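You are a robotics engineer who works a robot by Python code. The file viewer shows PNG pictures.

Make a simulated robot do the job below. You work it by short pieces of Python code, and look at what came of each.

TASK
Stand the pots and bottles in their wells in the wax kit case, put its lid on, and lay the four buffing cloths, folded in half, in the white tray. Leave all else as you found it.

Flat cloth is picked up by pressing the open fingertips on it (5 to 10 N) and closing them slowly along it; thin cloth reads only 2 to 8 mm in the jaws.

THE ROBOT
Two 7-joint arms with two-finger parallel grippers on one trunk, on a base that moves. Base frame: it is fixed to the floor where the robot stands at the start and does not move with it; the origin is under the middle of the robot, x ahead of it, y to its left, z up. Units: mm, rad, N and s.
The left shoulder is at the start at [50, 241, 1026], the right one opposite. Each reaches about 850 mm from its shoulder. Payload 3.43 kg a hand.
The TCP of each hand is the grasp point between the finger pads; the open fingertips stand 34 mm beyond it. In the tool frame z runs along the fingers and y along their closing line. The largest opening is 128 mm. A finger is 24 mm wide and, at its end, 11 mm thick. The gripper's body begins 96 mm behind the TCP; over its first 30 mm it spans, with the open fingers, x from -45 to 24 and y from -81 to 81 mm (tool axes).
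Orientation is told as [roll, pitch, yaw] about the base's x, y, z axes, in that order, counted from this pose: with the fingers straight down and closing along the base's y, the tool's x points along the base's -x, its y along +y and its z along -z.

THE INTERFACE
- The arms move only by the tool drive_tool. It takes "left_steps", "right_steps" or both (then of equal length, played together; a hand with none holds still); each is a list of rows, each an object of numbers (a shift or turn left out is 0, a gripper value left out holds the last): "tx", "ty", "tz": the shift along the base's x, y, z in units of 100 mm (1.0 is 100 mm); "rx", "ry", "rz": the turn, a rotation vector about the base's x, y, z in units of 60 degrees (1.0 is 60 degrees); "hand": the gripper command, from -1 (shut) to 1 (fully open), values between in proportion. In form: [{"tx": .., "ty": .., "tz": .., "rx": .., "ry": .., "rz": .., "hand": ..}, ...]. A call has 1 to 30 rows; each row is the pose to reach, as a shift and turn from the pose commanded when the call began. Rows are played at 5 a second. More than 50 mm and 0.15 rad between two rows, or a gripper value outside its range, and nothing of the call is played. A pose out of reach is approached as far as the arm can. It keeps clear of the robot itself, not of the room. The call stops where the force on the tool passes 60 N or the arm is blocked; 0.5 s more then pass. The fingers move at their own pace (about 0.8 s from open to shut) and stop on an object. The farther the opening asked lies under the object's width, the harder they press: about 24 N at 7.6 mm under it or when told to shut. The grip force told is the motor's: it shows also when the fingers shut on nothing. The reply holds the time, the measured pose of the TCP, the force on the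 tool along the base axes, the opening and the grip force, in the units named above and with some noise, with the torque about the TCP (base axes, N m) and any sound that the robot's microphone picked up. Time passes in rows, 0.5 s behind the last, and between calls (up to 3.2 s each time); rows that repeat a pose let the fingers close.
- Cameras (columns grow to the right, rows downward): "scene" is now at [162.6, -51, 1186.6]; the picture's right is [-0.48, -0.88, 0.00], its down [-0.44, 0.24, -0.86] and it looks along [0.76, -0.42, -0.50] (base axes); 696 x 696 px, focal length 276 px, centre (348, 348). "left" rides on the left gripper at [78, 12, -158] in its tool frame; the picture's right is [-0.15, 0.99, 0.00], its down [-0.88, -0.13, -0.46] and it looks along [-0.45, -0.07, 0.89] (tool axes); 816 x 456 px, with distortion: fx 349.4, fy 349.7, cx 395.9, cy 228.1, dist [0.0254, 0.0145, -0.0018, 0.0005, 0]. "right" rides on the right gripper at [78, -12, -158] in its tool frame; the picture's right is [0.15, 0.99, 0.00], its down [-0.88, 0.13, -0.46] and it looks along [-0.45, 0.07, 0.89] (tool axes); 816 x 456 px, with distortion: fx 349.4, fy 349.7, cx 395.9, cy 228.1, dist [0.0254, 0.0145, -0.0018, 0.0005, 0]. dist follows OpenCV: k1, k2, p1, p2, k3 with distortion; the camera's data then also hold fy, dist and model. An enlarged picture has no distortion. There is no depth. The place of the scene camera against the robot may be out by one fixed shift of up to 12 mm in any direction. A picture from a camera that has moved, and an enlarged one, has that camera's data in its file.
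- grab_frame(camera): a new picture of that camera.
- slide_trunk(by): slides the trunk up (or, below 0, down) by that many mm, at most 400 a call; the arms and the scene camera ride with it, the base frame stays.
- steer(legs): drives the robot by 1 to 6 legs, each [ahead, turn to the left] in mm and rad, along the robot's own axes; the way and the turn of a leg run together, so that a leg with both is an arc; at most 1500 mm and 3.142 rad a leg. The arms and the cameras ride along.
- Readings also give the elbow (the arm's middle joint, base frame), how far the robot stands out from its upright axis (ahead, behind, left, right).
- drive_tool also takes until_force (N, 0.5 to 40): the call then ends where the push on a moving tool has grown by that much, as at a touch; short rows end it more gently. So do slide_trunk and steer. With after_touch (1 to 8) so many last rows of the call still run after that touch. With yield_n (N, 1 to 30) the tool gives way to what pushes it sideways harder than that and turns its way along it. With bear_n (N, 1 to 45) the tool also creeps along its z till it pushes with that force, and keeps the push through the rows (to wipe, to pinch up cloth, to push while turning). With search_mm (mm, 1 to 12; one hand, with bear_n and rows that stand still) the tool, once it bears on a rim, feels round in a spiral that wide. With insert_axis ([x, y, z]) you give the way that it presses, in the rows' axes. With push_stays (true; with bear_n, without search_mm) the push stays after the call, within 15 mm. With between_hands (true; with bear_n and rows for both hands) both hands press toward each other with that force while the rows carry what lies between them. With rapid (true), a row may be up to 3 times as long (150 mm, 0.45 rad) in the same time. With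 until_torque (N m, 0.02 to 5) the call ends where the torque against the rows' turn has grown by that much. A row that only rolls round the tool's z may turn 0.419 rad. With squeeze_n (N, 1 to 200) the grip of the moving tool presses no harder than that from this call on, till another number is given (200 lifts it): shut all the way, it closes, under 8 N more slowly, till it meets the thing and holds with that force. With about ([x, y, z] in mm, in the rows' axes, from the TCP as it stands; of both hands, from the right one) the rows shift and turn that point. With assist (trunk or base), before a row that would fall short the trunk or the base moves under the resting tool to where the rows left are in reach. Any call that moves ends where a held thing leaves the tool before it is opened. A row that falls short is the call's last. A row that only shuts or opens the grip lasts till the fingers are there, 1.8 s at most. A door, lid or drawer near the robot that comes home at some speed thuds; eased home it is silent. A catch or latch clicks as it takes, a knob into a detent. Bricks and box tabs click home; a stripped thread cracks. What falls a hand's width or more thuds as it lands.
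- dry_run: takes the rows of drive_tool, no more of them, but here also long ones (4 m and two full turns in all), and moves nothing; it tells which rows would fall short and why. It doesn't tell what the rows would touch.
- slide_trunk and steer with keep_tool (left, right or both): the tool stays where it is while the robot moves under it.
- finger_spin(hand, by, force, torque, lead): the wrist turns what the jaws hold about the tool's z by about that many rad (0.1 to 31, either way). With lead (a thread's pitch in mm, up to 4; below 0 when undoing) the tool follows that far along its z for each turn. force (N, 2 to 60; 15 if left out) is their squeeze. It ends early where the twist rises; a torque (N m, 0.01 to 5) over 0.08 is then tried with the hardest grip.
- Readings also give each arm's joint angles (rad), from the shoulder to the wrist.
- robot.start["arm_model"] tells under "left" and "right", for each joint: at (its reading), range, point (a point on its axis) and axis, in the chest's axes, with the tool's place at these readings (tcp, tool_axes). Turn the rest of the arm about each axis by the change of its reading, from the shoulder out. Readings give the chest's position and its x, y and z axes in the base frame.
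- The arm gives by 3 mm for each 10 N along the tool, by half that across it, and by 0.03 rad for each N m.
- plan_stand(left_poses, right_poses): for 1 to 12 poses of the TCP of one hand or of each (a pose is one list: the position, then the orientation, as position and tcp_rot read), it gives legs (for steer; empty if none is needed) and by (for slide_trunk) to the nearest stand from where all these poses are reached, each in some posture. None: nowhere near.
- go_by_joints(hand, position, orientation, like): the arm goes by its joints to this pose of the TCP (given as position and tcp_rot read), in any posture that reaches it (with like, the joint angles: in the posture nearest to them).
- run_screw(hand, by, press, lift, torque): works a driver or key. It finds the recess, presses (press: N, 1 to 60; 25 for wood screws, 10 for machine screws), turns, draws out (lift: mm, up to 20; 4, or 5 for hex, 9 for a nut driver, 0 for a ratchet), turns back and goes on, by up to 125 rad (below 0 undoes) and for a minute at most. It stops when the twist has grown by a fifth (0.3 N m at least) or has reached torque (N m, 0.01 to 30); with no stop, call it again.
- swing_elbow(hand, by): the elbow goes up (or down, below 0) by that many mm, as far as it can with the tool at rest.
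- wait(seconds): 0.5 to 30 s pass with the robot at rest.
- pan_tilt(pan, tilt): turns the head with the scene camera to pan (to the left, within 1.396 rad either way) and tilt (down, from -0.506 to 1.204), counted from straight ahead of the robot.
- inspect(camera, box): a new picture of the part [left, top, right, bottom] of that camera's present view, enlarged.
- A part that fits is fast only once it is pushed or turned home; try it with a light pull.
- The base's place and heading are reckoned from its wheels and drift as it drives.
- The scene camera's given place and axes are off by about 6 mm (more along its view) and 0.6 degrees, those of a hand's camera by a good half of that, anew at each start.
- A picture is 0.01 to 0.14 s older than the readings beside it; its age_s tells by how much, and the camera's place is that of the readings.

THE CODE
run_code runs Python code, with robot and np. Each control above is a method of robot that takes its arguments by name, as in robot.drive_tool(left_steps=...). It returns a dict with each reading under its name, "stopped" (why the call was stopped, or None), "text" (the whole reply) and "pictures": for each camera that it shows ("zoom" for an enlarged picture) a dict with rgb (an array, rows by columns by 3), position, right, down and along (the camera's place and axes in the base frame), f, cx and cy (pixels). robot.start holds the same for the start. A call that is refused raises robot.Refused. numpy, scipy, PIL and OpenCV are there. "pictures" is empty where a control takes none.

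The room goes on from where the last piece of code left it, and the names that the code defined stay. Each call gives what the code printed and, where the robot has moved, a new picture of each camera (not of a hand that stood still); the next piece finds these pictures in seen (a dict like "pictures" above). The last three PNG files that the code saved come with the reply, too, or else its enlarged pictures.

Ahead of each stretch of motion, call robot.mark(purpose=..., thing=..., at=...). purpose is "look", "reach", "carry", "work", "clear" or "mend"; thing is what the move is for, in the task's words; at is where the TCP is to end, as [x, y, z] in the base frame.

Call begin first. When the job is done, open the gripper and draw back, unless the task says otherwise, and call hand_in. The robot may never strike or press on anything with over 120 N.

Request:
begin()

```text
The code runs in /workdir/runs/start0.
clock: 0.0
left_position: [432.3, -85.2, 953.5]
left_tcp_rot: [0.0, -0.002, 0.002]
left_force: [0.0, 0.0, 0.0]
left_torque: [0.0, 0.0, 0.0]
left_gripper_width: 128.1
left_grip_force: 0.1
left_joint angles: [1.946, -0.084, -1.527, 1.185, 1.915, -1.717, 1.304]
left_elbow: [336.0, 195.0, 1139.0]
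right_position: [324.3, -391.4, 997.5]
right_tcp_rot: [0.0, 0.0, 0.0]
right_force: [0.0, 0.0, 0.0]
right_torque: [0.0, 0.0, 0.0]
right_gripper_width: 128.1
right_grip_force: 0.1
right_joint angles: [0.145, 2.162, 0.176, 1.951, 2.239, -1.632, 0.41]
right_elbow: [44.0, -496.0, 1203.0]
trunk travel left (down, up): [-197.0, 204.0]
robot x, y, heading: [2.8, 1.4, 0.002]
stands out: [480.0, 280.0, 300.0, 570.0]
chest position: [-0.0, 0.0, 1025.7]
chest axes: [[1.0, 0.0, 0.0], [0.0, 1.0, 0.0], [0.0, 0.0, 1.0]]
head pan, tilt: [-0.504, 0.529]
at 0 s; pictures: scene, right, left
```

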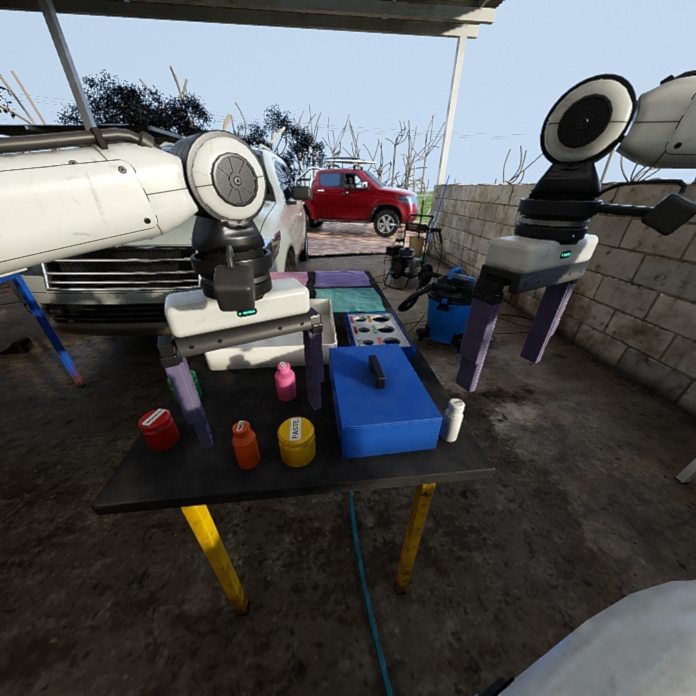

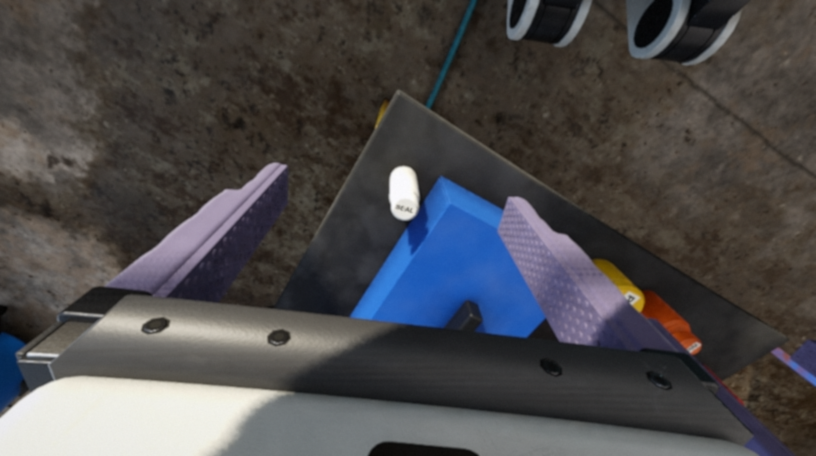

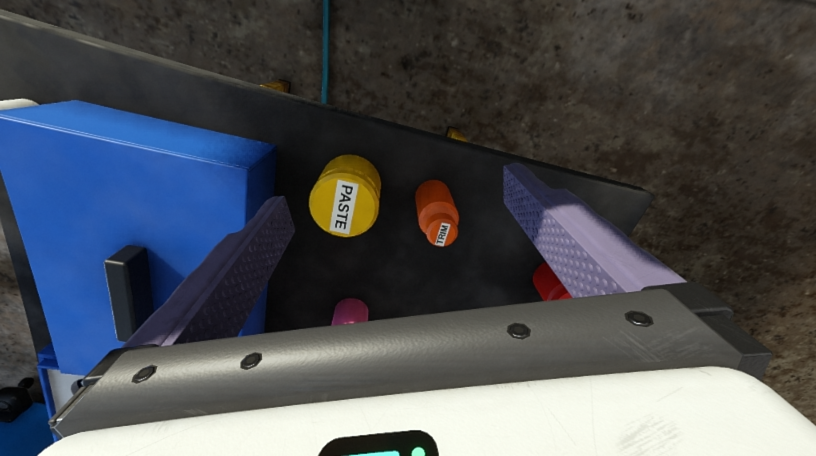

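```python
from PIL import Image
import numpy as np, cv2, json
print(robot.start.keys())
for k,v in robot.start['pictures'].items():
    print(k,{a:(b if a!='rgb' else b.shape) for a,b in v.items()})
print(robot.start['arm_model'])
r=robot.inspect(camera='scene',box=[260,250,440,400])
print(r['text'])
z=r['pictures']['zoom']; print({a:(b if a!='rgb' else b.shape) for a,b in z.items()})
Image.fromarray(z['rgb']).save('a.png')
r=robot.inspect(camera='scene',box=[110,330,330,520])
Image.fromarray(r['pictures']['zoom']['rgb']).save('b.png')
r=robot.inspect(camera='scene',box=[300,320,500,500])
Image.fromarray(r['pictures']['zoom']['rgb']).save('c.png')
```

```text
dict_keys(['stopped', 'text', 'clock', 'left_position', 'left_tcp_rot', 'left_force', 'left_torque', 'left_gripper_width', 'left_grip_force', 'left_joint angles', 'left_elbow', 'right_position', 'right_tcp_rot', 'right_force', 'right_torque', 'right_gripper_width', 'right_grip_force', 'right_joint angles', 'right_elbow', 'trunk travel left (down, up)', 'robot x, y, heading', 'stands out', 'chest position', 'chest axes', 'head pan, tilt', 'pictures', 'arm_model'])
scene {'position': array([ 162.6,  -51. , 1186.6]), 'right': array([-0.483 , -0.8756,  0.    ]), 'down': array([-0.4416,  0.2436, -0.8635]), 'along': array([ 0.7561, -0.4171, -0.5043]), 'f': 275.9, 'cx': 348.0, 'cy': 348.0, 'age_s': 0.033, 'rgb': (696, 696, 3)}
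right {'position': array([ 247.1, -403.7, 1156.2]), 'right': array([-0.1457,  0.9893, -0.0014]), 'down': array([0.8802, 0.1303, 0.4563]), 'along': array([ 0.4515,  0.0652, -0.8898]), 'f': 349.4, 'cx': 395.9, 'cy': 228.1, 'fy': 349.7, 'dist': array([ 0.0254,  0.0145, -0.0018,  0.0005,  0.    ]), 'model': 'radial', 'age_s': 0.026, 'rgb': (456, 816, 3)}
left {'position': array([ 354.9,  -73.8, 1113.6]), 'right': array([ 0.1462,  0.9893, -0.0019]), 'down': array([ 0.8799, -0.1292,  0.4572]), 'along': array([ 0.452 , -0.0684, -0.8894]), 'f': 349.4, 'cx': 395.9, 'cy': 228.1, 'fy': 349.7, 'dist': array([ 0.0254,  0.0145, -0.0018,  0.0005,  0.    ]), 'model': 'radial', 'age_s': 0.043, 'rgb': (456, 816, 3)}
{'left': {'at': [1.94552, -0.0843, -1.52734, 1.1849, 1.91445, -1.71688, 1.30376], 'range': [[-1.15192, 2.96706], [-0.40143, 2.56563], [-2.56563, 2.56563], [0.03491, 2.51327], [-2.86234, 2.86234], [-2.00713, 2.00713], [-3.00197, 3.00197]], 'point': [[50.0, 176.8, 0.0], [50.0, 241.2, 0.0], [136.2, 233.3, 33.9], [335.6, 195.1, 113.2], [378.6, 109.5, 134.0], [432.0, -85.1, 163.8], [432.1, -85.2, 108.8]], 'axis': [[0.0, -1.0, 0.0], [-0.366, 0.0, 0.9306], [-0.9273, 0.0842, -0.3647], [0.3622, -0.0433, -0.9311], [-0.2618, 0.954, -0.1462], [-0.9643, -0.2648, -0.001], [-0.0012, 0.0004, 1.0]], 'slides': [False, False, False, False, False, False, False], 'tcp': [432.3, -85.2, -72.2], 'tool_axes': [[-1.0, -0.0009, -0.0012], [-0.0009, 1.0, -0.0004], [0.0012, -0.0004, -1.0]]}, 'right': {'at': [0.14469, 2.16281, 0.17715, 1.95041, 2.23996, -1.63171, 0.41085], 'range': [[-1.15192, 2.96706], [-0.40143, 2.56563], [-2.56563, 2.56563], [0.03491, 2.51327], [-2.86234, 2.86234], [-2.00713, 2.00713], [-3.00197, 3.00197]], 'point': [[50.0, -176.7, 0.0], [50.0, -241.1, 0.0], [42.5, -318.3, 51.4], [44.1,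 -496.4, 176.9], [137.5, -472.8, 195.2], [324.2, -391.5, 207.8], [324.2, -391.4, 152.8]], 'axis': [[0.0, -1.0, 0.0], [-0.9895, 0.0, -0.1442], [-0.0805, -0.8298, 0.5522], [-0.2921, 0.5494, 0.7829], [0.915, 0.3988, 0.0616], [0.3996, -0.9167, 0.0], [0.0006, 0.0002, -1.0]], 'slides': [False, False, False, False, False, False, False], 'tcp': [324.3, -391.4, -28.2], 'tool_axes': [[-1.0, -0.0001, -0.0006], [-0.0001, 1.0, 0.0002], [0.0006, 0.0002, -1.0]]}}
3.87 times; it has an f, cx and cy of its own
{'position': array([ 162.6,  -51. , 1186.6]), 'right': array([-0.483 , -0.8756,  0.    ]), 'down': array([-0.4416,  0.2436, -0.8635]), 'along': array([ 0.7561, -0.4171, -0.5043]), 'f': 1066.8, 'cx': 340.3, 'cy': 436.9, 'age_s': 0.033, 'rgb': (696, 696, 3)}
at 0 s; pictures: a.png, b.png, c.png
```

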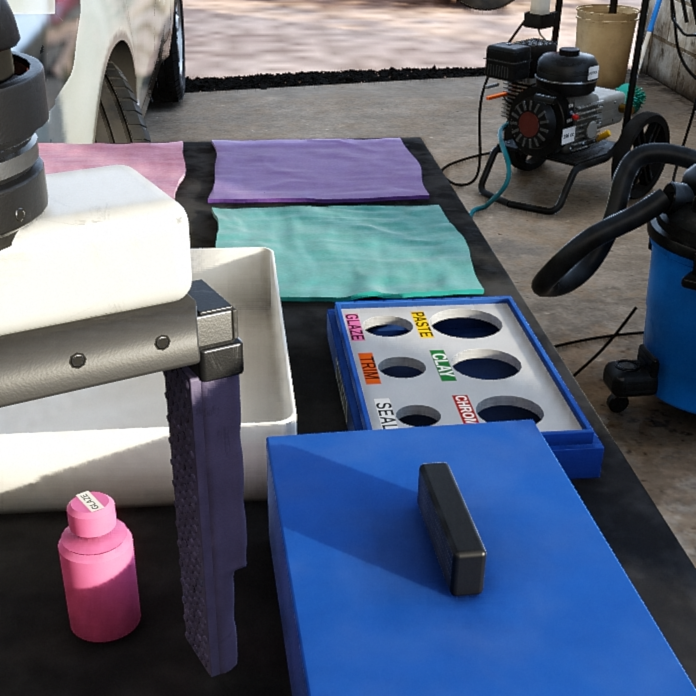

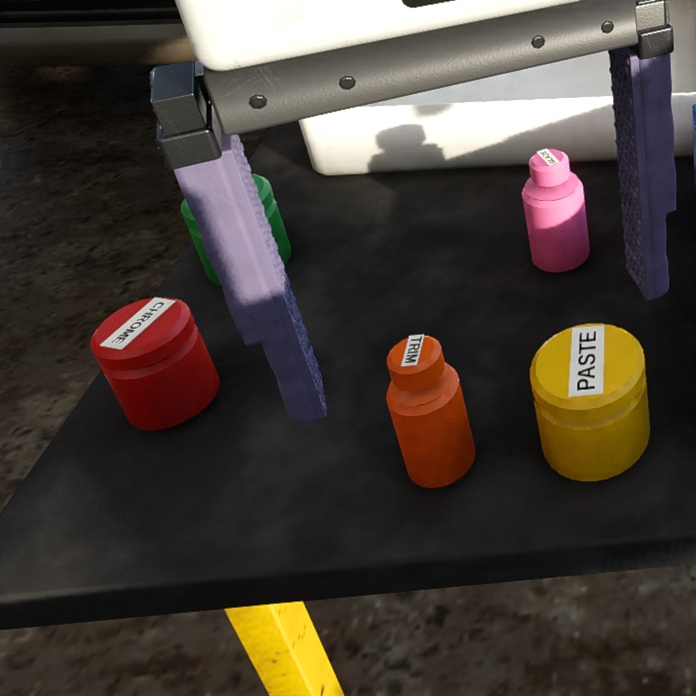

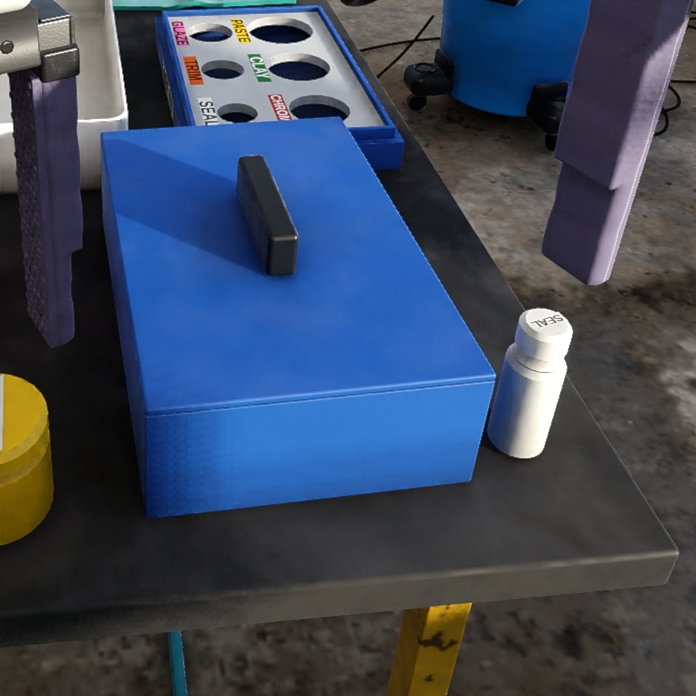

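```python
from scipy.spatial.transform import Rotation as Rot
from scipy.optimize import least_squares
np.set_printoptions(precision=1,suppress=True,linewidth=160)
def ray(c,u,v):
    if 'dist' in c and c.get('dist') is not None and np.any(np.asarray(c['dist'])!=0):
        K=np.array([[c['f'],0,c['cx']],[0,c.get('fy',c['f']),c['cy']],[0,0,1]])
        p=cv2.undistortPoints(np.array([[[u,v]]],float),K,np.asarray(c['dist'],float))[0,0]
    else:
        p=[(u-c['cx'])/c['f'],(v-c['cy'])/c.get('fy',c['f'])]
    d=p[0]*np.asarray(c['right'])+p[1]*np.asarray(c['down'])+np.asarray(c['along'])
    return np.asarray(c['position'],float),d/np.linalg.norm(d)
def onz(c,u,v,z):
    o,d=ray(c,u,v); return o+d*(z-o[2])/d[2]
def proj(c,P):
    P=np.atleast_2d(np.asarray(P,float))-np.asarray(c['position'])
    Q=np.stack([P@np.asarray(c['right']),P@np.asarray(c['down']),P@np.asarray(c['along'])],1)
    x=Q[:,0]/Q[:,2]; y=Q[:,1]/Q[:,2]
    if c.get('dist') is not None:
        k1,k2,p1,p2,k3=c['dist']; r2=x*x+y*y; f=1+k1*r2+k2*r2*r2+k3*r2**3
        x,y=x*f+2*p1*x*y+p2*(r2+2*x*x), y*f+p1*(r2+2*y*y)+2*p2*x*y
    return np.stack([x*c['f']+c['cx'],y*c.get('fy',c['f'])+c['cy']],1)
def tri(obs):
    A=np.zeros((3,3));b=np.zeros(3);R=[]
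    for c,u,v in obs:
        o,d=ray(c,u,v);M=np.eye(3)-np.outer(d,d);A+=M;b+=M@o;R.append((o,M))
    P=np.linalg.solve(A,b)
    return P,[round(float(np.linalg.norm(M@(P-o))),1) for o,M in R]
Z={}
def zoom(cam,box,name):
    r=robot.inspect(camera=cam,box=[int(b) for b in box]); z=r['pictures']['zoom']; Z[name]=z
    Image.fromarray(z['rgb']).save(name+'.png'); return z
S0=robot.start['pictures']
s,R_,L_=S0['scene'],S0['right'],S0['left']
print('corner R',tri([(s,495,469),(R_,399,90)]))
print('corner L',tri([(s,92,505),(L_,649,187)]))
print('corner L',tri([(s,92,505),(L_,649,187),(R_,787,338)]))
print('paste top',tri([(s,296.5,429),(L_,344,206)]))
print('trim top',tri([(s,241,427),(L_,442,234)]))
print('seal top',tri([(s,457,403),(R_,404,208)]))
print('lid corner',tri([(s,442,419),(R_,451,205),]))
print('lid corner',tri([(s,342,428),(L_,247,168),]))
zoom('left',[0,60,400,400],'l0a'); zoom('right',[330,70,600,350],'r0a'); zoom('scene',[200,260,400,380],'s0a')
```

```text
corner R (array([ 289.4, -394.1,  798.1]), [7.4, 7.4])
corner L (array([495.7, 130.6, 831.3]), [8.3, 8.3])
corner L (array([512.1, 143.7, 805.4]), [12.3, 8.0, 5.4])
paste top (array([ 448.3, -124.5,  884.6]), [0.9, 0.9])
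trim top (array([473.2, -56.6, 900.2]), [2.7, 2.7])
seal top (array([ 374.8, -377.6,  876.2]), [5.8, 5.8])
lid corner (array([ 367.2, -336.1,  868.5]), [4.0, 4.0])
lid corner (array([ 408.8, -177.9,  896. ]), [0.7, 0.7])
at 0 s; pictures: l0a.png, r0a.png, s0a.png
```

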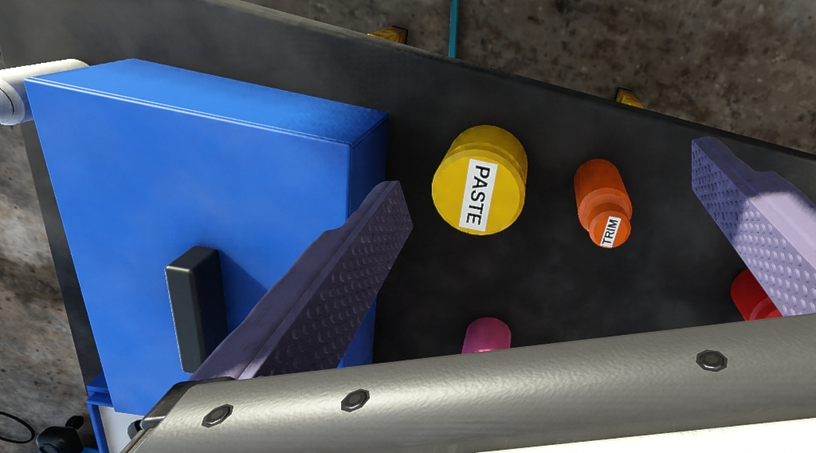

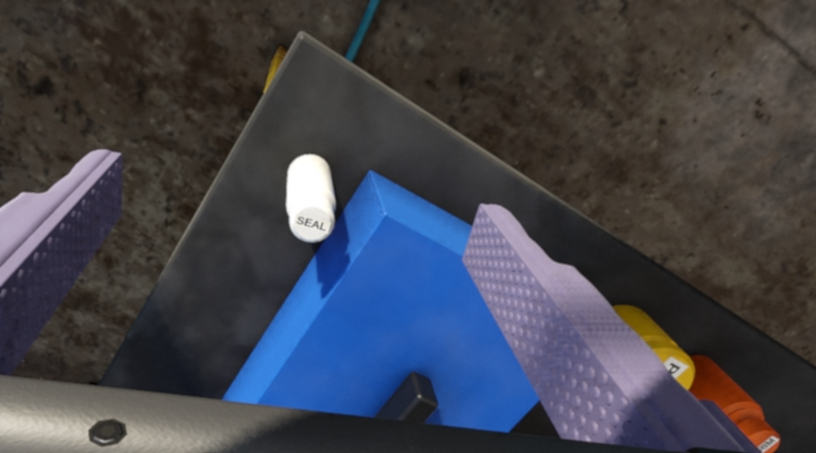

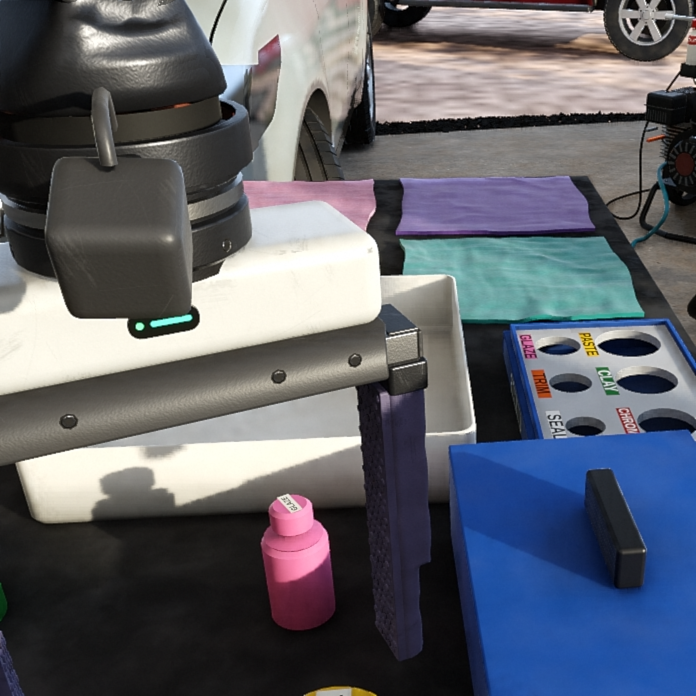

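```python
zt=815
pts={'near R':(495,469),'near L':(92,505),'far R':(369,271),'teal nearR':(385,312),'teal nearL':(333,314),'teal farR':(373,287),'teal farL':(316,288),
'purple nearR':(371,286),'purple farR':(365,271),'purple farL':(315,271),'purple nearL':(314,287),'case nearR':(415,358),'tray nearL':(209,370),'tray nearR':(336,364),'lid nearL':(342,458),'lid nearR':(435,449)}
for k,p in pts.items(): print(k,onz(s,*p,zt))
zoom('scene',[320,300,430,370],'s0b'); zoom('scene',[270,255,390,325],'s0c'); zoom('scene',[0,250,250,520],'s0d')
```

```text
near R [ 291.  -377.9  815. ]
near L [518.3 148.3 815. ]
far R [1351.7 -829.6  815. ]
teal nearR [ 873.2 -588.3  815. ]
teal nearL [ 944.1 -424.1  815. ]
teal farR [1123.  -703.5  815. ]
teal farL [1228.8 -483.7  815. ]
purple nearR [1138.8 -703.6  815. ]
purple farR [1361.6 -811.7  815. ]
purple farL [1485.1 -587.8  815. ]
purple nearL [1245.5 -481.5  815. ]
case nearR [ 594.7 -481.8  815. ]
tray nearL [787.7 -22.8 815. ]
tray nearR [ 666.3 -295.6  815. ]
lid nearL [ 421.2 -182.8  815. ]
lid nearR [ 362.9 -324.6  815. ]
at 0 s; pictures: s0b.png, s0c.png, s0d.png
```

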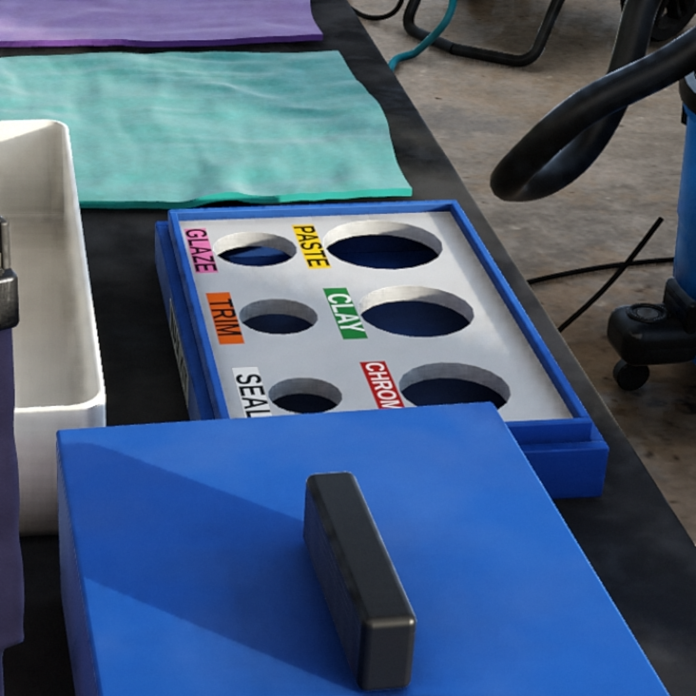

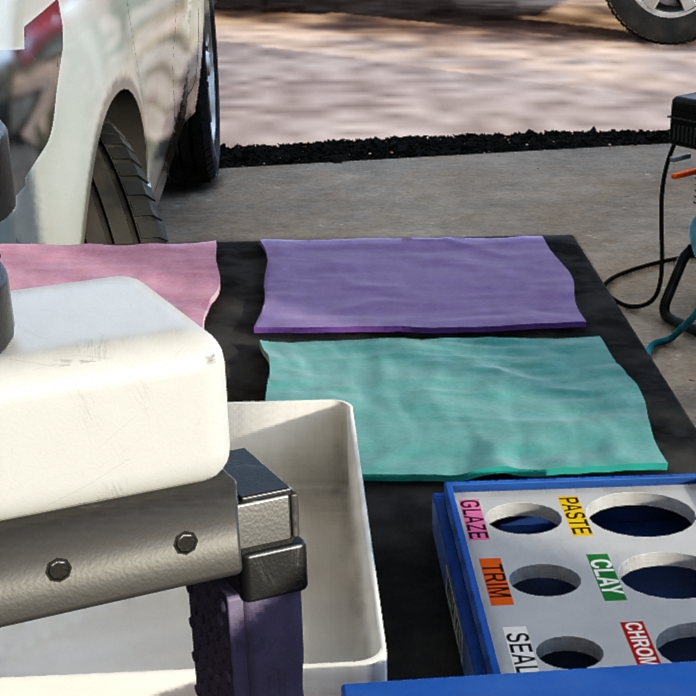

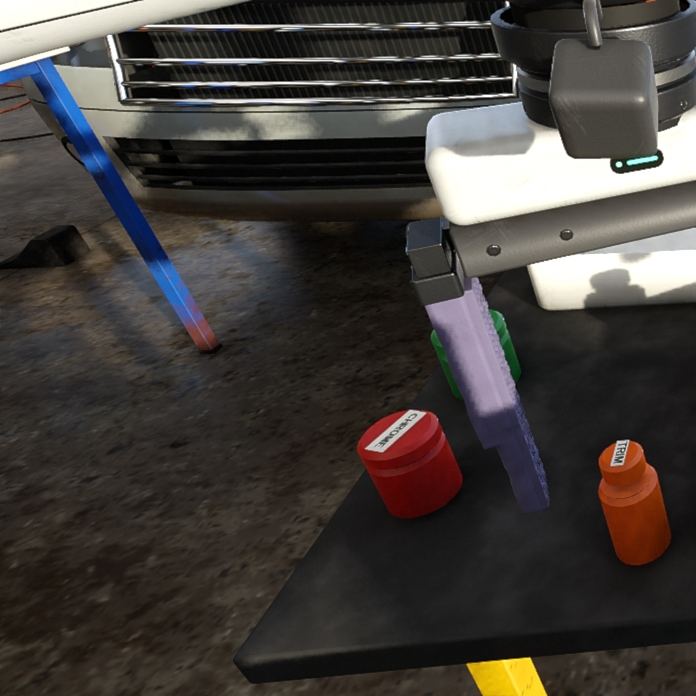

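```python
O=np.array([291.,-378]); ua=np.array([1061.,-452]); ua/=np.linalg.norm(ua); ub=np.array([-ua[1],ua[0]])
def T(P): d=np.asarray(P)[:2]-O; return np.array([d@ua,d@ub])
pts={'blue foot':(80,385),'vac L':(420,342),'vac front':(455,348),'vac R':(478,342),'leg nearL':(242,612),'leg nearR':(402,592),'wall1':(690,430),'wall2':(600,365),'wall3':(520,315),'white thing':(680,481),'car shadow':(130,350),'washer':(400,285),'wheel':(305,285),'black':(15,352)}
for k,p in pts.items():
    P=onz(s,*p,0); print(k,P,T(P))
print('robot',T([0,0]), np.degrees(np.arctan2(ua[1],ua[0])))
for zz in (300,400,500): print('bumper',T(onz(s,130,333,zz)),T(onz(s,60,325,zz)))
zoom('scene',[0,0,696,696],'s0full')
```

```text
blue foot [2393.9  840.9    0. ] [1456.9 1945.6]
vac L [ 1725.9 -1641.8     0. ] [1815.4 -600.3]
vac front [ 1500.9 -1831.4     0. ] [1682.8 -862.9]
vac R [ 1477.8 -2091.6     0. ] [ 1763.4 -1111.4]
leg nearL [625.5  84.9   0. ] [126.4 557. ]
leg nearR [ 416.2 -400.1    0. ] [123.9  28.7]
wall1 [  203.4 -2281.      0. ] [  665.2 -1785.1]
wall2 [  775. -2609.     0.] [ 1319.7 -1862.8]
wall3 [ 1665.2 -2986.6     0. ] [ 2286.6 -1861.3]
white thing [  113.6 -1795.4     0. ] [  392.4 -1373.5]
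car shadow [2799.4  591.6    0. ] [1927.7 1875.2]
washer [ 3121.7 -2515.      0. ] [3441.8 -856.6]
wheel [ 3764.3 -1350.2     0. ] [3576.4  466.9]
black [3222.3 1425.9    0. ] [1989.8 2808.4]
robot [-415.9  233.7] -23.074644468720273
bumper [1626.9 1599.6] [1817.9 2192.3]
bumper [1415.7 1447.4] [1585.1 1973.3]
bumper [1204.4 1295.2] [1352.3 1754.3]
at 0 s; pictures: s0full.png
```

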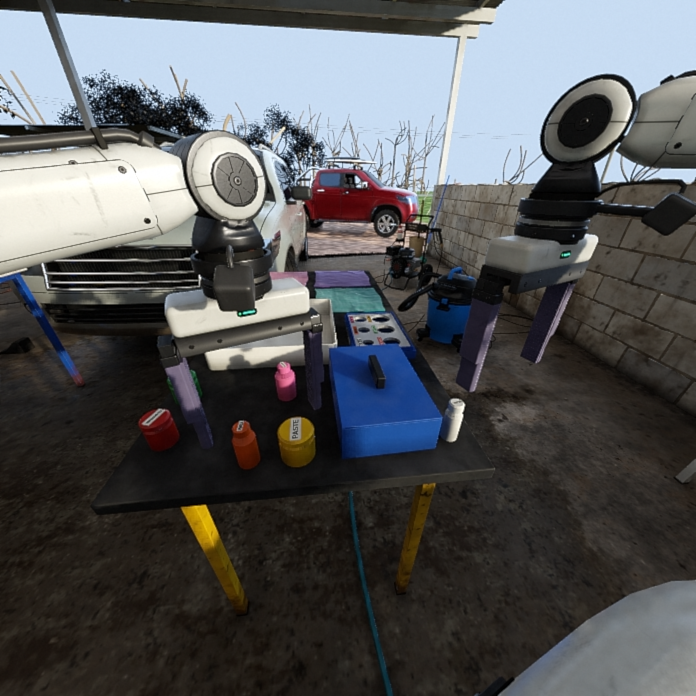

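```python
print('casters',onz(R_,548,42,40),onz(R_,685,60,40),onz(R_,548,42,0),onz(R_,685,60,0))
print(robot.start['text'])
zoom('right',[440,0,816,200],'r0b')
zoom('scene',[440,520,696,696],'s0e')
def W(a,b): p=O+a*ua+b*ub; return [float(p[0]),float(p[1])]
yawT=float(np.arctan2(ua[1],ua[0]))
poses=[W(a,b)+[880.,0,0,yawT] for a,b in [(130,520),(250,520),(540,80),(370,170)]]
for kw in ({'right_poses':poses},{'left_poses':poses}):
    try:
        r=robot.plan_stand(**kw); print(r['text'])
    except Exception as e: print(e)
```

```text
casters [177.1  12.   40. ] [173.6 402.   40. ] [174.6  26.9   0. ] [171.  430.8   0. ]
clock: 0.0
left_position: [432.3, -85.2, 953.5]
left_tcp_rot: [0.0, -0.002, 0.002]
left_force: [0.0, 0.0, 0.0]
left_torque: [0.0, 0.0, 0.0]
left_gripper_width: 128.1
left_grip_force: 0.1
left_joint angles: [1.946, -0.084, -1.527, 1.185, 1.915, -1.717, 1.304]
left_elbow: [336.0, 195.0, 1139.0]
right_position: [324.3, -391.4, 997.5]
right_tcp_rot: [0.0, 0.0, 0.0]
right_force: [0.0, 0.0, 0.0]
right_torque: [0.0, 0.0, 0.0]
right_gripper_width: 128.1
right_grip_force: 0.1
right_joint angles: [0.145, 2.162, 0.176, 1.951, 2.239, -1.632, 0.41]
right_elbow: [44.0, -496.0, 1203.0]
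trunk travel left (down, up): [-197.0, 204.0]
robot x, y, heading: [2.8, 1.4, 0.002]
stands out: [480.0, 280.0, 300.0, 570.0]
chest position: [-0.0, 0.0, 1025.7]
chest axes: [[1.0, 0.0, 0.0], [0.0, 1.0, 0.0], [0.0, 0.0, 1.0]]
head pan, tilt: [-0.504, 0.529]
legs: [[225.0, 0.0], [0.0, 0.524]]
by: 0.0
legs: [[0.0, -0.785], [212.1, 0.0], [0.0, -0.785]]
by: 0.0
at 0 s; pictures: scene, r0b.png, s0e.png
```

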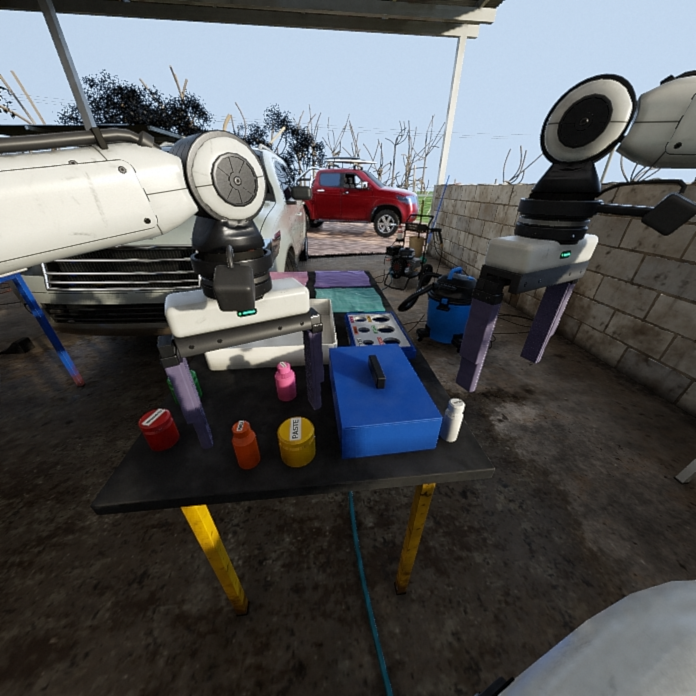

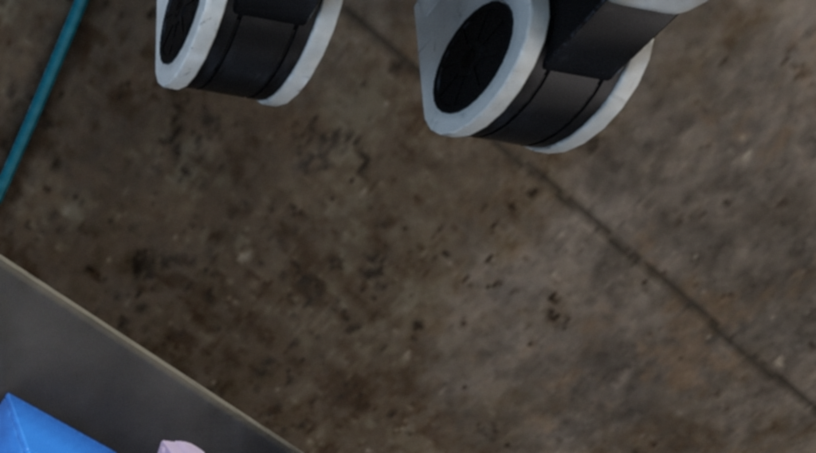

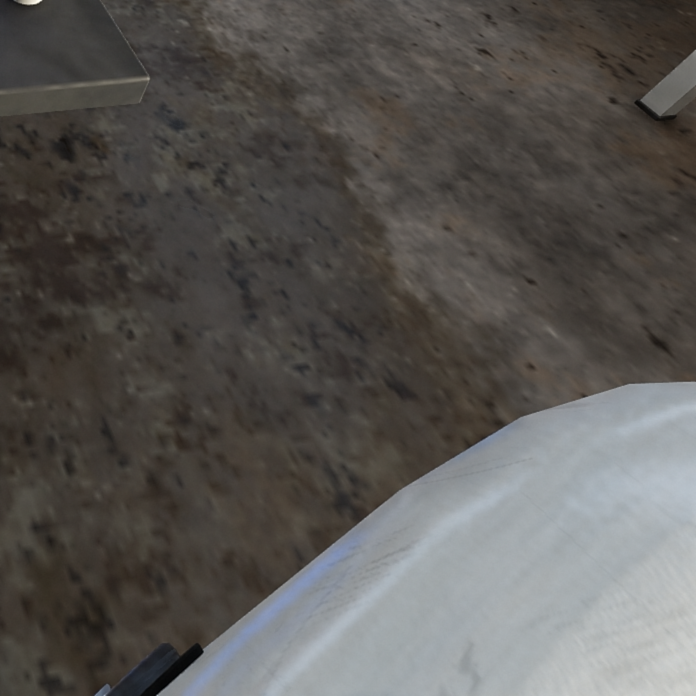

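```python
robot.mark(purpose='look',thing='the table with the pots, bottles, case and cloths',at=[432,-85,1143])
r=robot.slide_trunk(by=190); print(r['text'])
S1={c:robot.grab_frame(camera=c)['pictures'][c] for c in ('scene','left','right')}
Image.fromarray(S1['scene']['rgb']).save('s1.png')
r=robot.pan_tilt(pan=-0.3,tilt=1.15); print(r['text'])
```

```text
clock: 2.9
left_position: [432.4, -85.4, 1142.5]
left_tcp_rot: [0.0, 0.0, 0.002]
left_force: [-0.9, 0.1, 0.6]
left_torque: [-0.06, -0.19, 0.07]
left_gripper_width: 128.1
left_grip_force: 0.2
left_joint angles: [1.944, -0.084, -1.529, 1.185, 1.915, -1.716, 1.304]
left_elbow: [336.0, 195.0, 1328.0]
right_position: [324.2, -391.2, 1186.4]
right_tcp_rot: [0.0, 0.0, 0.0]
right_force: [0.9, -1.7, 0.4]
right_torque: [0.38, 0.04, 0.07]
right_gripper_width: 128.1
right_grip_force: 0.1
right_joint angles: [0.147, 2.162, 0.175, 1.953, 2.239, -1.63, 0.412]
right_elbow: [44.0, -497.0, 1392.0]
trunk travel left (down, up): [-387.0, 14.0]
robot x, y, heading: [2.8, 1.4, 0.002]
stands out: [480.0, 280.0, 300.0, 570.0]
chest position: [0.1, -0.0, 1215.5]
chest axes: [[1.0, 0.0, -0.0001], [0.0, 1.0, 0.0], [0.0001, 0.0, 1.0]]
head pan, tilt: [-0.504, 0.529]
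clock: 4.3
left_position: [432.2, -85.4, 1143.2]
left_tcp_rot: [0.0, -0.002, 0.002]
left_force: [-0.9, 0.1, 0.8]
left_torque: [-0.05, -0.23, -0.01]
left_gripper_width: 128.1
left_grip_force: 0.1
left_joint angles: [1.946, -0.084, -1.527, 1.185, 1.915, -1.716, 1.304]
left_elbow: [336.0, 195.0, 1329.0]
right_position: [324.2, -391.3, 1187.2]
right_tcp_rot: [0.0, 0.0, 0.0]
right_force: [1.0, -2.3, 0.6]
right_torque: [0.51, 0.06, 0.03]
right_gripper_width: 128.1
right_grip_force: 0.1
right_joint angles: [0.145, 2.162, 0.176, 1.951, 2.239, -1.632, 0.412]
right_elbow: [44.0, -496.0, 1393.0]
trunk travel left (down, up): [-387.0, 14.0]
robot x, y, heading: [2.8, 1.4, 0.002]
stands out: [480.0, 280.0, 300.0, 570.0]
chest position: [-0.0, -0.0, 1215.6]
chest axes: [[1.0, 0.0, 0.0], [0.0, 1.0, 0.0], [0.0, 0.0, 1.0]]
head pan, tilt: [-0.302, 1.148]
at 4 s; pictures: scene, right, left, s1.png
```

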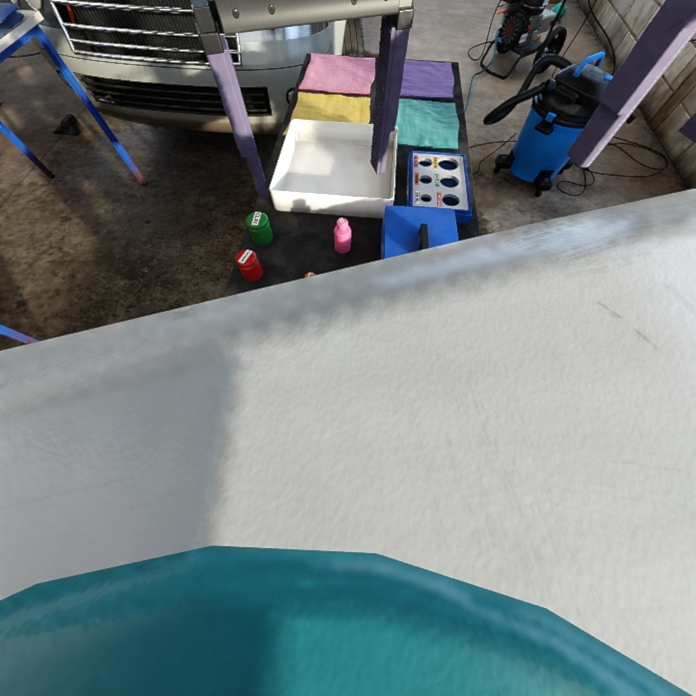

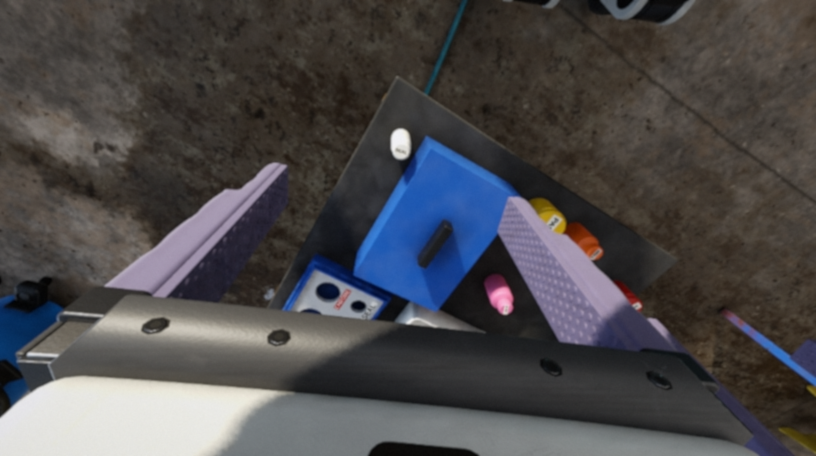

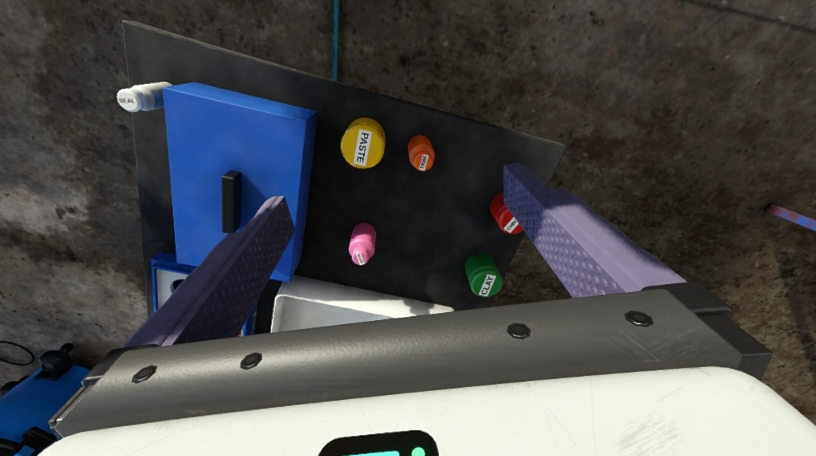

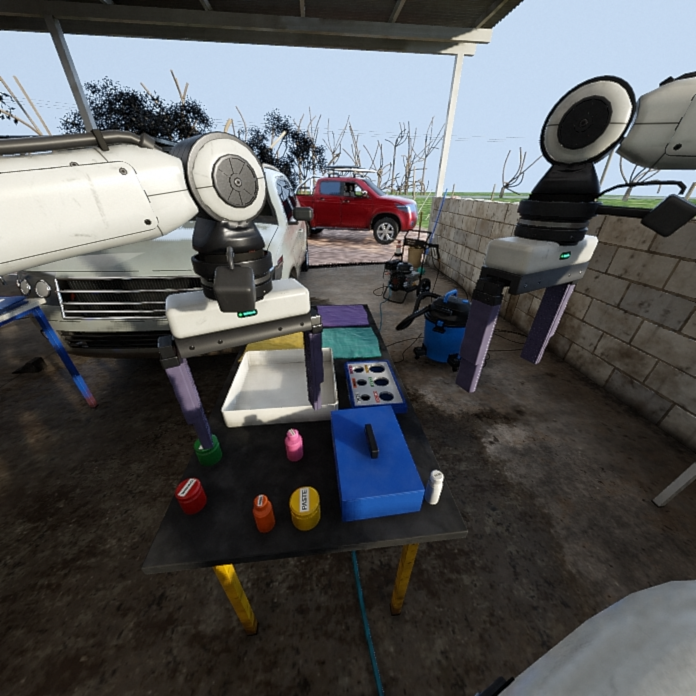

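```python
S2=dict(seen)
for k in S2: print(k,{a:b for a,b in S2[k].items() if a in('position','along')})
print(S1['scene']['position'])
zoom('scene',[255,30,485,260],'s2a'); zoom('left',[100,10,380,330],'l2a'); zoom('left',[320,100,580,310],'l2b')
```

```text
scene {'position': array([ 133.9,  -19.9, 1321.1]), 'along': array([ 0.4, -0.1, -0.9])}
right {'position': array([ 246.9, -403.5, 1346. ]), 'along': array([ 0.5,  0.1, -0.9])}
left {'position': array([ 354.9,  -74.1, 1303.3]), 'along': array([ 0.5, -0.1, -0.9])}
[ 162.7  -51.1 1376.4]
at 4 s; pictures: s2a.png, l2a.png, l2b.png
```

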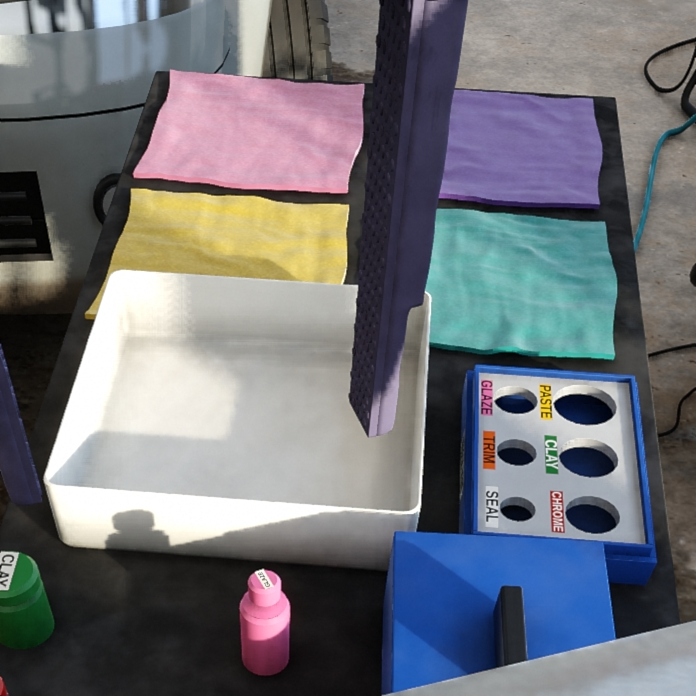

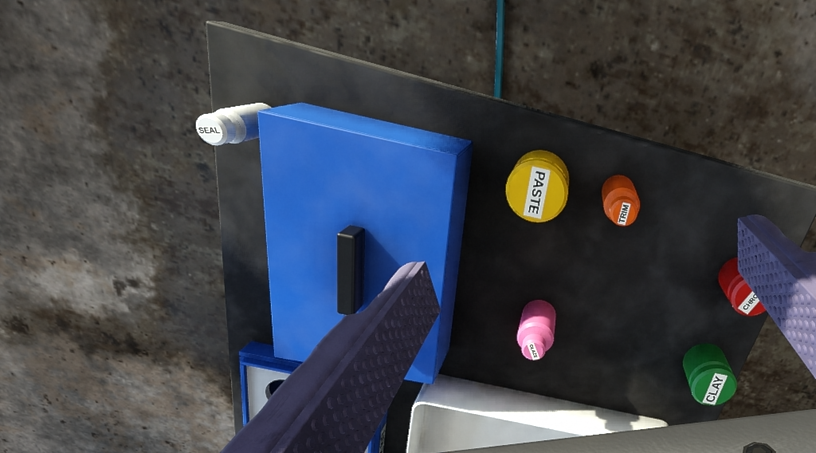

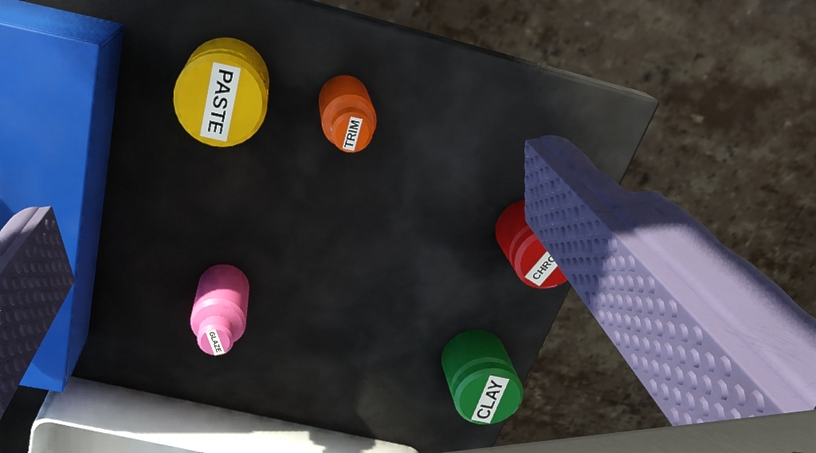

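```python
zoom('right',[280,60,700,340],'r2a')
def crop(c,box,name,k=4):
    im=Image.fromarray(c['rgb']).crop(box).resize(((box[2]-box[0])*k,(box[3]-box[1])*k),Image.BICUBIC); im.save(name+'.png')
crop(S1['scene'],(130,290,480,590),'s1c',3)
for n in ('l2a','r2a','r0a','l0a'): print(n,{a:b for a,b in Z[n].items() if a!='rgb'})
```

```text
l2a {'position': array([ 354.9,  -74.1, 1303.3]), 'right': array([ 0.1,  1. , -0. ]), 'down': array([ 0.9, -0.1,  0.5]), 'along': array([ 0.5, -0.1, -0.9]), 'f': 499.8, 'cx': 584.4, 'cy': 307.0, 'age_s': 0.036}
r2a {'position': array([ 246.9, -403.5, 1346. ]), 'right': array([-0.1,  1. , -0. ]), 'down': array([0.9, 0.1, 0.5]), 'along': array([ 0.5,  0.1, -0.9]), 'f': 569.9, 'cx': 260.8, 'cy': 270.7, 'age_s': 0.052}
r0a {'position': array([ 247.1, -403.7, 1156.2]), 'right': array([-0.1,  1. , -0. ]), 'down': array([0.9, 0.1, 0.5]), 'along': array([ 0.5,  0.1, -0.9]), 'f': 568.8, 'cx': 297.2, 'cy': 254.7, 'age_s': 0.026}
l0a {'position': array([ 354.9,  -73.8, 1113.6]), 'right': array([ 0.1,  1. , -0. ]), 'down': array([ 0.9, -0.1,  0.5]), 'along': array([ 0.5, -0.1, -0.9]), 'f': 468.6, 'cx': 547.9, 'cy': 223.2, 'age_s': 0.043}
at 4 s; pictures: r2a.png, s1c.png
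```

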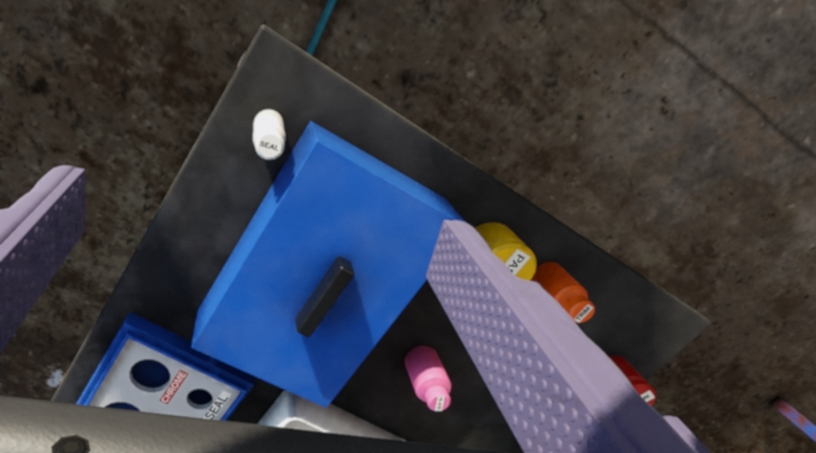

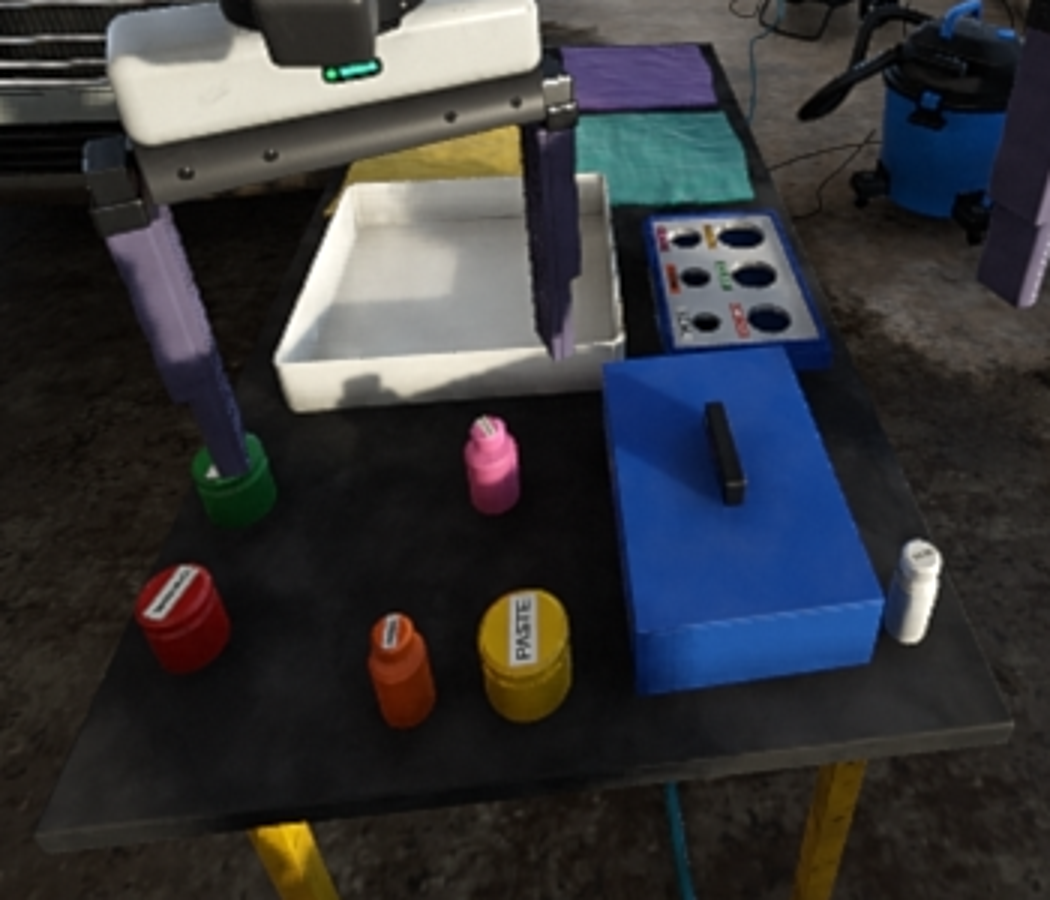

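```python
def subcam(c,box,k):
    d={a:b for a,b in c.items() if a!='rgb'}
    d['f']=c['f']*k; d['cx']=(c['cx']-box[0])*k; d['cy']=(c['cy']-box[1])*k
    if 'fy' in c: d['fy']=c['fy']*k
    return d
Z['s1c']=subcam(S1['scene'],(130,290),3)
def mk(c,box):  # zoom of start scene
    k=696/max(box[2]-box[0],box[3]-box[1]); cx=(box[0]+box[2])/2; cy=(box[1]+box[3])/2
    d={a:b for a,b in c.items() if a!='rgb'}; d['f']=c['f']*k; d['cx']=348+(c['cx']-cx)*k; d['cy']=348+(c['cy']-cy)*k; return d
Z['za']=mk(s,[260,250,440,400]); Z['zb']=mk(s,[110,330,330,520]); Z['zc']=mk(s,[300,320,500,500])
Z['L0']=L_;Z['R0']=R_
camof={'za':'scene','zb':'scene','zc':'scene','s1c':'scene','s2a':'scene','s0b':'scene','s0c':'scene','s0d':'scene','l0a':'left','l2a':'left','l2b':'left','L0':'left','r0a':'right','r2a':'right','R0':'right'}
OBS={
'tNR':[('zc',678,551),('s1c',1013,722),('r0a',301,32),('r2a',263,25),('l2a',207,21)],
'tNL':[('s0d',234,658),('s1c',36,834),('r2a',710,322),('l2b',658,99),('L0',649,187)],
'tFR':[('za',421,138),('s1c',711,42),('s2a',615,97)],
'lidNR':[('zc',495,377),('s1c',884,598),('r0a',386,215),('r2a',318,141),('l2a',259,112),('l0a',24,79)],
'lidNL':[('zc',146,412),('s1c',636,633),('l2a',457,154),('l0a',349,145)],
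'lidFL':[('zc',101,132),('s1c',603,363),('s2a',395,532),('r2a',327,406),('l2a',433,383)],
'lidFR':[('zc',341,117),('s1c',782,347),('s2a',603,541),('r2a',192,346)],
'lidNRb':[('zc',471,481),('s1c',868,662),('r0a',371,171),('r2a',311,121),('l2a',301,103),('l0a',134,59)],
'lidNLb':[('zc',147,517),('s1c',640,696),('l2a',472,141),('l0a',389,113)],
'paste':[('zb',587,360),('s1c',523,628),('l2a',536,193),('l0a',477,195)],
'trim':[('zb',413,350),('s1c',391,631),('l2b',353,134),('l0a',610,232),('r2a',584,313)],
'glaze':[('zb',548,157),('s1c',486,426),('l2b',215,341),('r2a',439,402),('s2a',264,580)],
'seal':[('zc',547,321),('s1c',924,554),('l2a',209,131),('r2a',269,146),('r0a',311,224)],
'chrome':[('zb',136,323),('s1c',170,592)],
'clay':[('l2b',490,398),('s2a',4,569)],
'wchrome':[('s2a',592,515),('s1c',769,318),('r2a',150,374)],
'wseal':[('s2a',517,509),('s1c',706,322),('r2a',200,398)],
'wpaste':[('s2a',585,404),('s1c',741,236),('s0b',383,245)],
'wclay':[('s2a',588,458),('s1c',754,274),('s0b',417,312)],
'wglaze':[('s2a',516,399),('s1c',685,238),('s0b',254,249)],
'wtrim':[('s2a',517,452),('s1c',695,277),('s0b',278,316)],
}
def corr(c,e):
    A=np.stack([c['right'],c['down'],c['along']],1).astype(float)
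    A2=A@Rot.from_rotvec(e[3:]).as_matrix()
    d=dict(c); d['position']=np.asarray(c['position'])+A@e[:3]; d['right'],d['down'],d['along']=A2.T
    return d
cams=['scene','left','right']
def bundle(OBS,Z,camof,extra=None):
    names=list(OBS); P0=np.array([tri([(Z[v],u,w) for v,u,w in OBS[n]])[0] for n in names])
    sig=np.array([[4,4,6,.007,.007,.007],[2.5,2.5,3.5,.004,.004,.004],[2.5,2.5,3.5,.004,.004,.004]])
    def f(x):
        E=x[:18].reshape(3,6)*sig; P=x[18:].reshape(-1,3); res=list(x[:18])
        C={v:corr(Z[v],E[cams.index(camof[v])]) for v in camof}
        for n,p in zip(names,P):
            for v,u,w in OBS[n]:
                sg=max(1.0,Z[v]['f']/700)
                res+=list((proj(C[v],p)[0]-[u,w])/sg)
        if extra: res+=extra(dict(zip(names,P)))
        return np.array(res)
    o=least_squares(f,np.r_[np.zeros(18),P0.ravel()],loss='soft_l1')
    return dict(zip(cams,o.x[:18].reshape(3,6)*sig)),dict(zip(names,o.x[18:].reshape(-1,3))),o
def ex(P):
    r=[(P[a][2]-P['tNR'][2])/0.5 for a in('tNL','tFR','lidNRb','lidNLb')]+[(P[a][2]-P['lidNR'][2])/.5 for a in('lidNL','lidFL','lidFR')]
    r+=[(P[a][2]-P['wseal'][2])/.5 for a in('wchrome','wpaste','wclay','wglaze','wtrim')]
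    r+=list((P['lidNR']-P['lidNRb'])[:2]/.7)+list((P['lidNL']-P['lidNLb'])[:2]/.7)
    return r
E,P,o=bundle(OBS,Z,camof,ex)
for k in E: print(k,E[k][:3],np.degrees(E[k][3:]).round(2).tolist())
O=P['tNR'][:2].copy(); ua=(P['tFR']-P['tNR'])[:2]; ua/=np.linalg.norm(ua); ub=np.array([-ua[1],ua[0]]); yawT=float(np.arctan2(ua[1],ua[0])); print(np.degrees(yawT))
for k in P: print(k,P[k],T(P[k]))
print('rms',np.sqrt(np.mean(o.fun[18:]**2)))
```

```text
scene [ 3.8  3.7 -5.9] [-0.26, 0.18, -0.41]
left [1.2 2.2 0. ] [0.17, 0.43, 0.08]
right [-0.5 -0.1  1.1] [-0.28, 0.23, 0.03]
-22.76178520176033
tNR [ 286.3 -394.7  799.6] [0. 0.]
tNL [517.3 153.7 799.6] [  0.8 595.1]
tFR [1382.6 -854.7  799.6] [1188.9   -0. ]
lidNR [ 361.7 -337.8  871. ] [47.5 81.7]
lidNL [ 417.9 -188.2  870.9] [ 41.5 241.4]
lidFL [ 641.4 -273.1  871. ] [280.4 249.5]
lidFR [ 585.  -422.6  871. ] [286.2  89.8]
lidNRb [ 361.4 -337.9  799.9] [47.3 81.4]
lidNLb [ 418.  -188.6  799.7] [ 41.7 241. ]
paste [ 462.7 -129.7  857.1] [ 60.1 312.6]
trim [486.4 -54.8 879.6] [ 53.  390.8]
glaze [ 613.1 -159.6  878.9] [210.4 343.3]
seal [ 369.8 -378.   879.7] [70.5 47.7]
chrome [596.6  66.3 857.8] [107.7 545.1]
clay [700.7  22.8 860.2] [220.6 545.4]
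wchrome [ 662.6 -467.9  826.1] [375.3  78.1]
wseal [ 688.1 -408.7  826.2] [375.9 142.5]
wpaste [ 798.9 -525.5  826.2] [523.3  77.7]
wclay [ 730.3 -496.5  826.1] [448.8  77.9]
wglaze [ 824.7 -466.4  826.2] [524.3 142.2]
wtrim [ 756.2 -437.9  826.2] [450.1 142. ]
rms 0.87551117085367
at 4 s; pictures: none, as the robot has not moved
```

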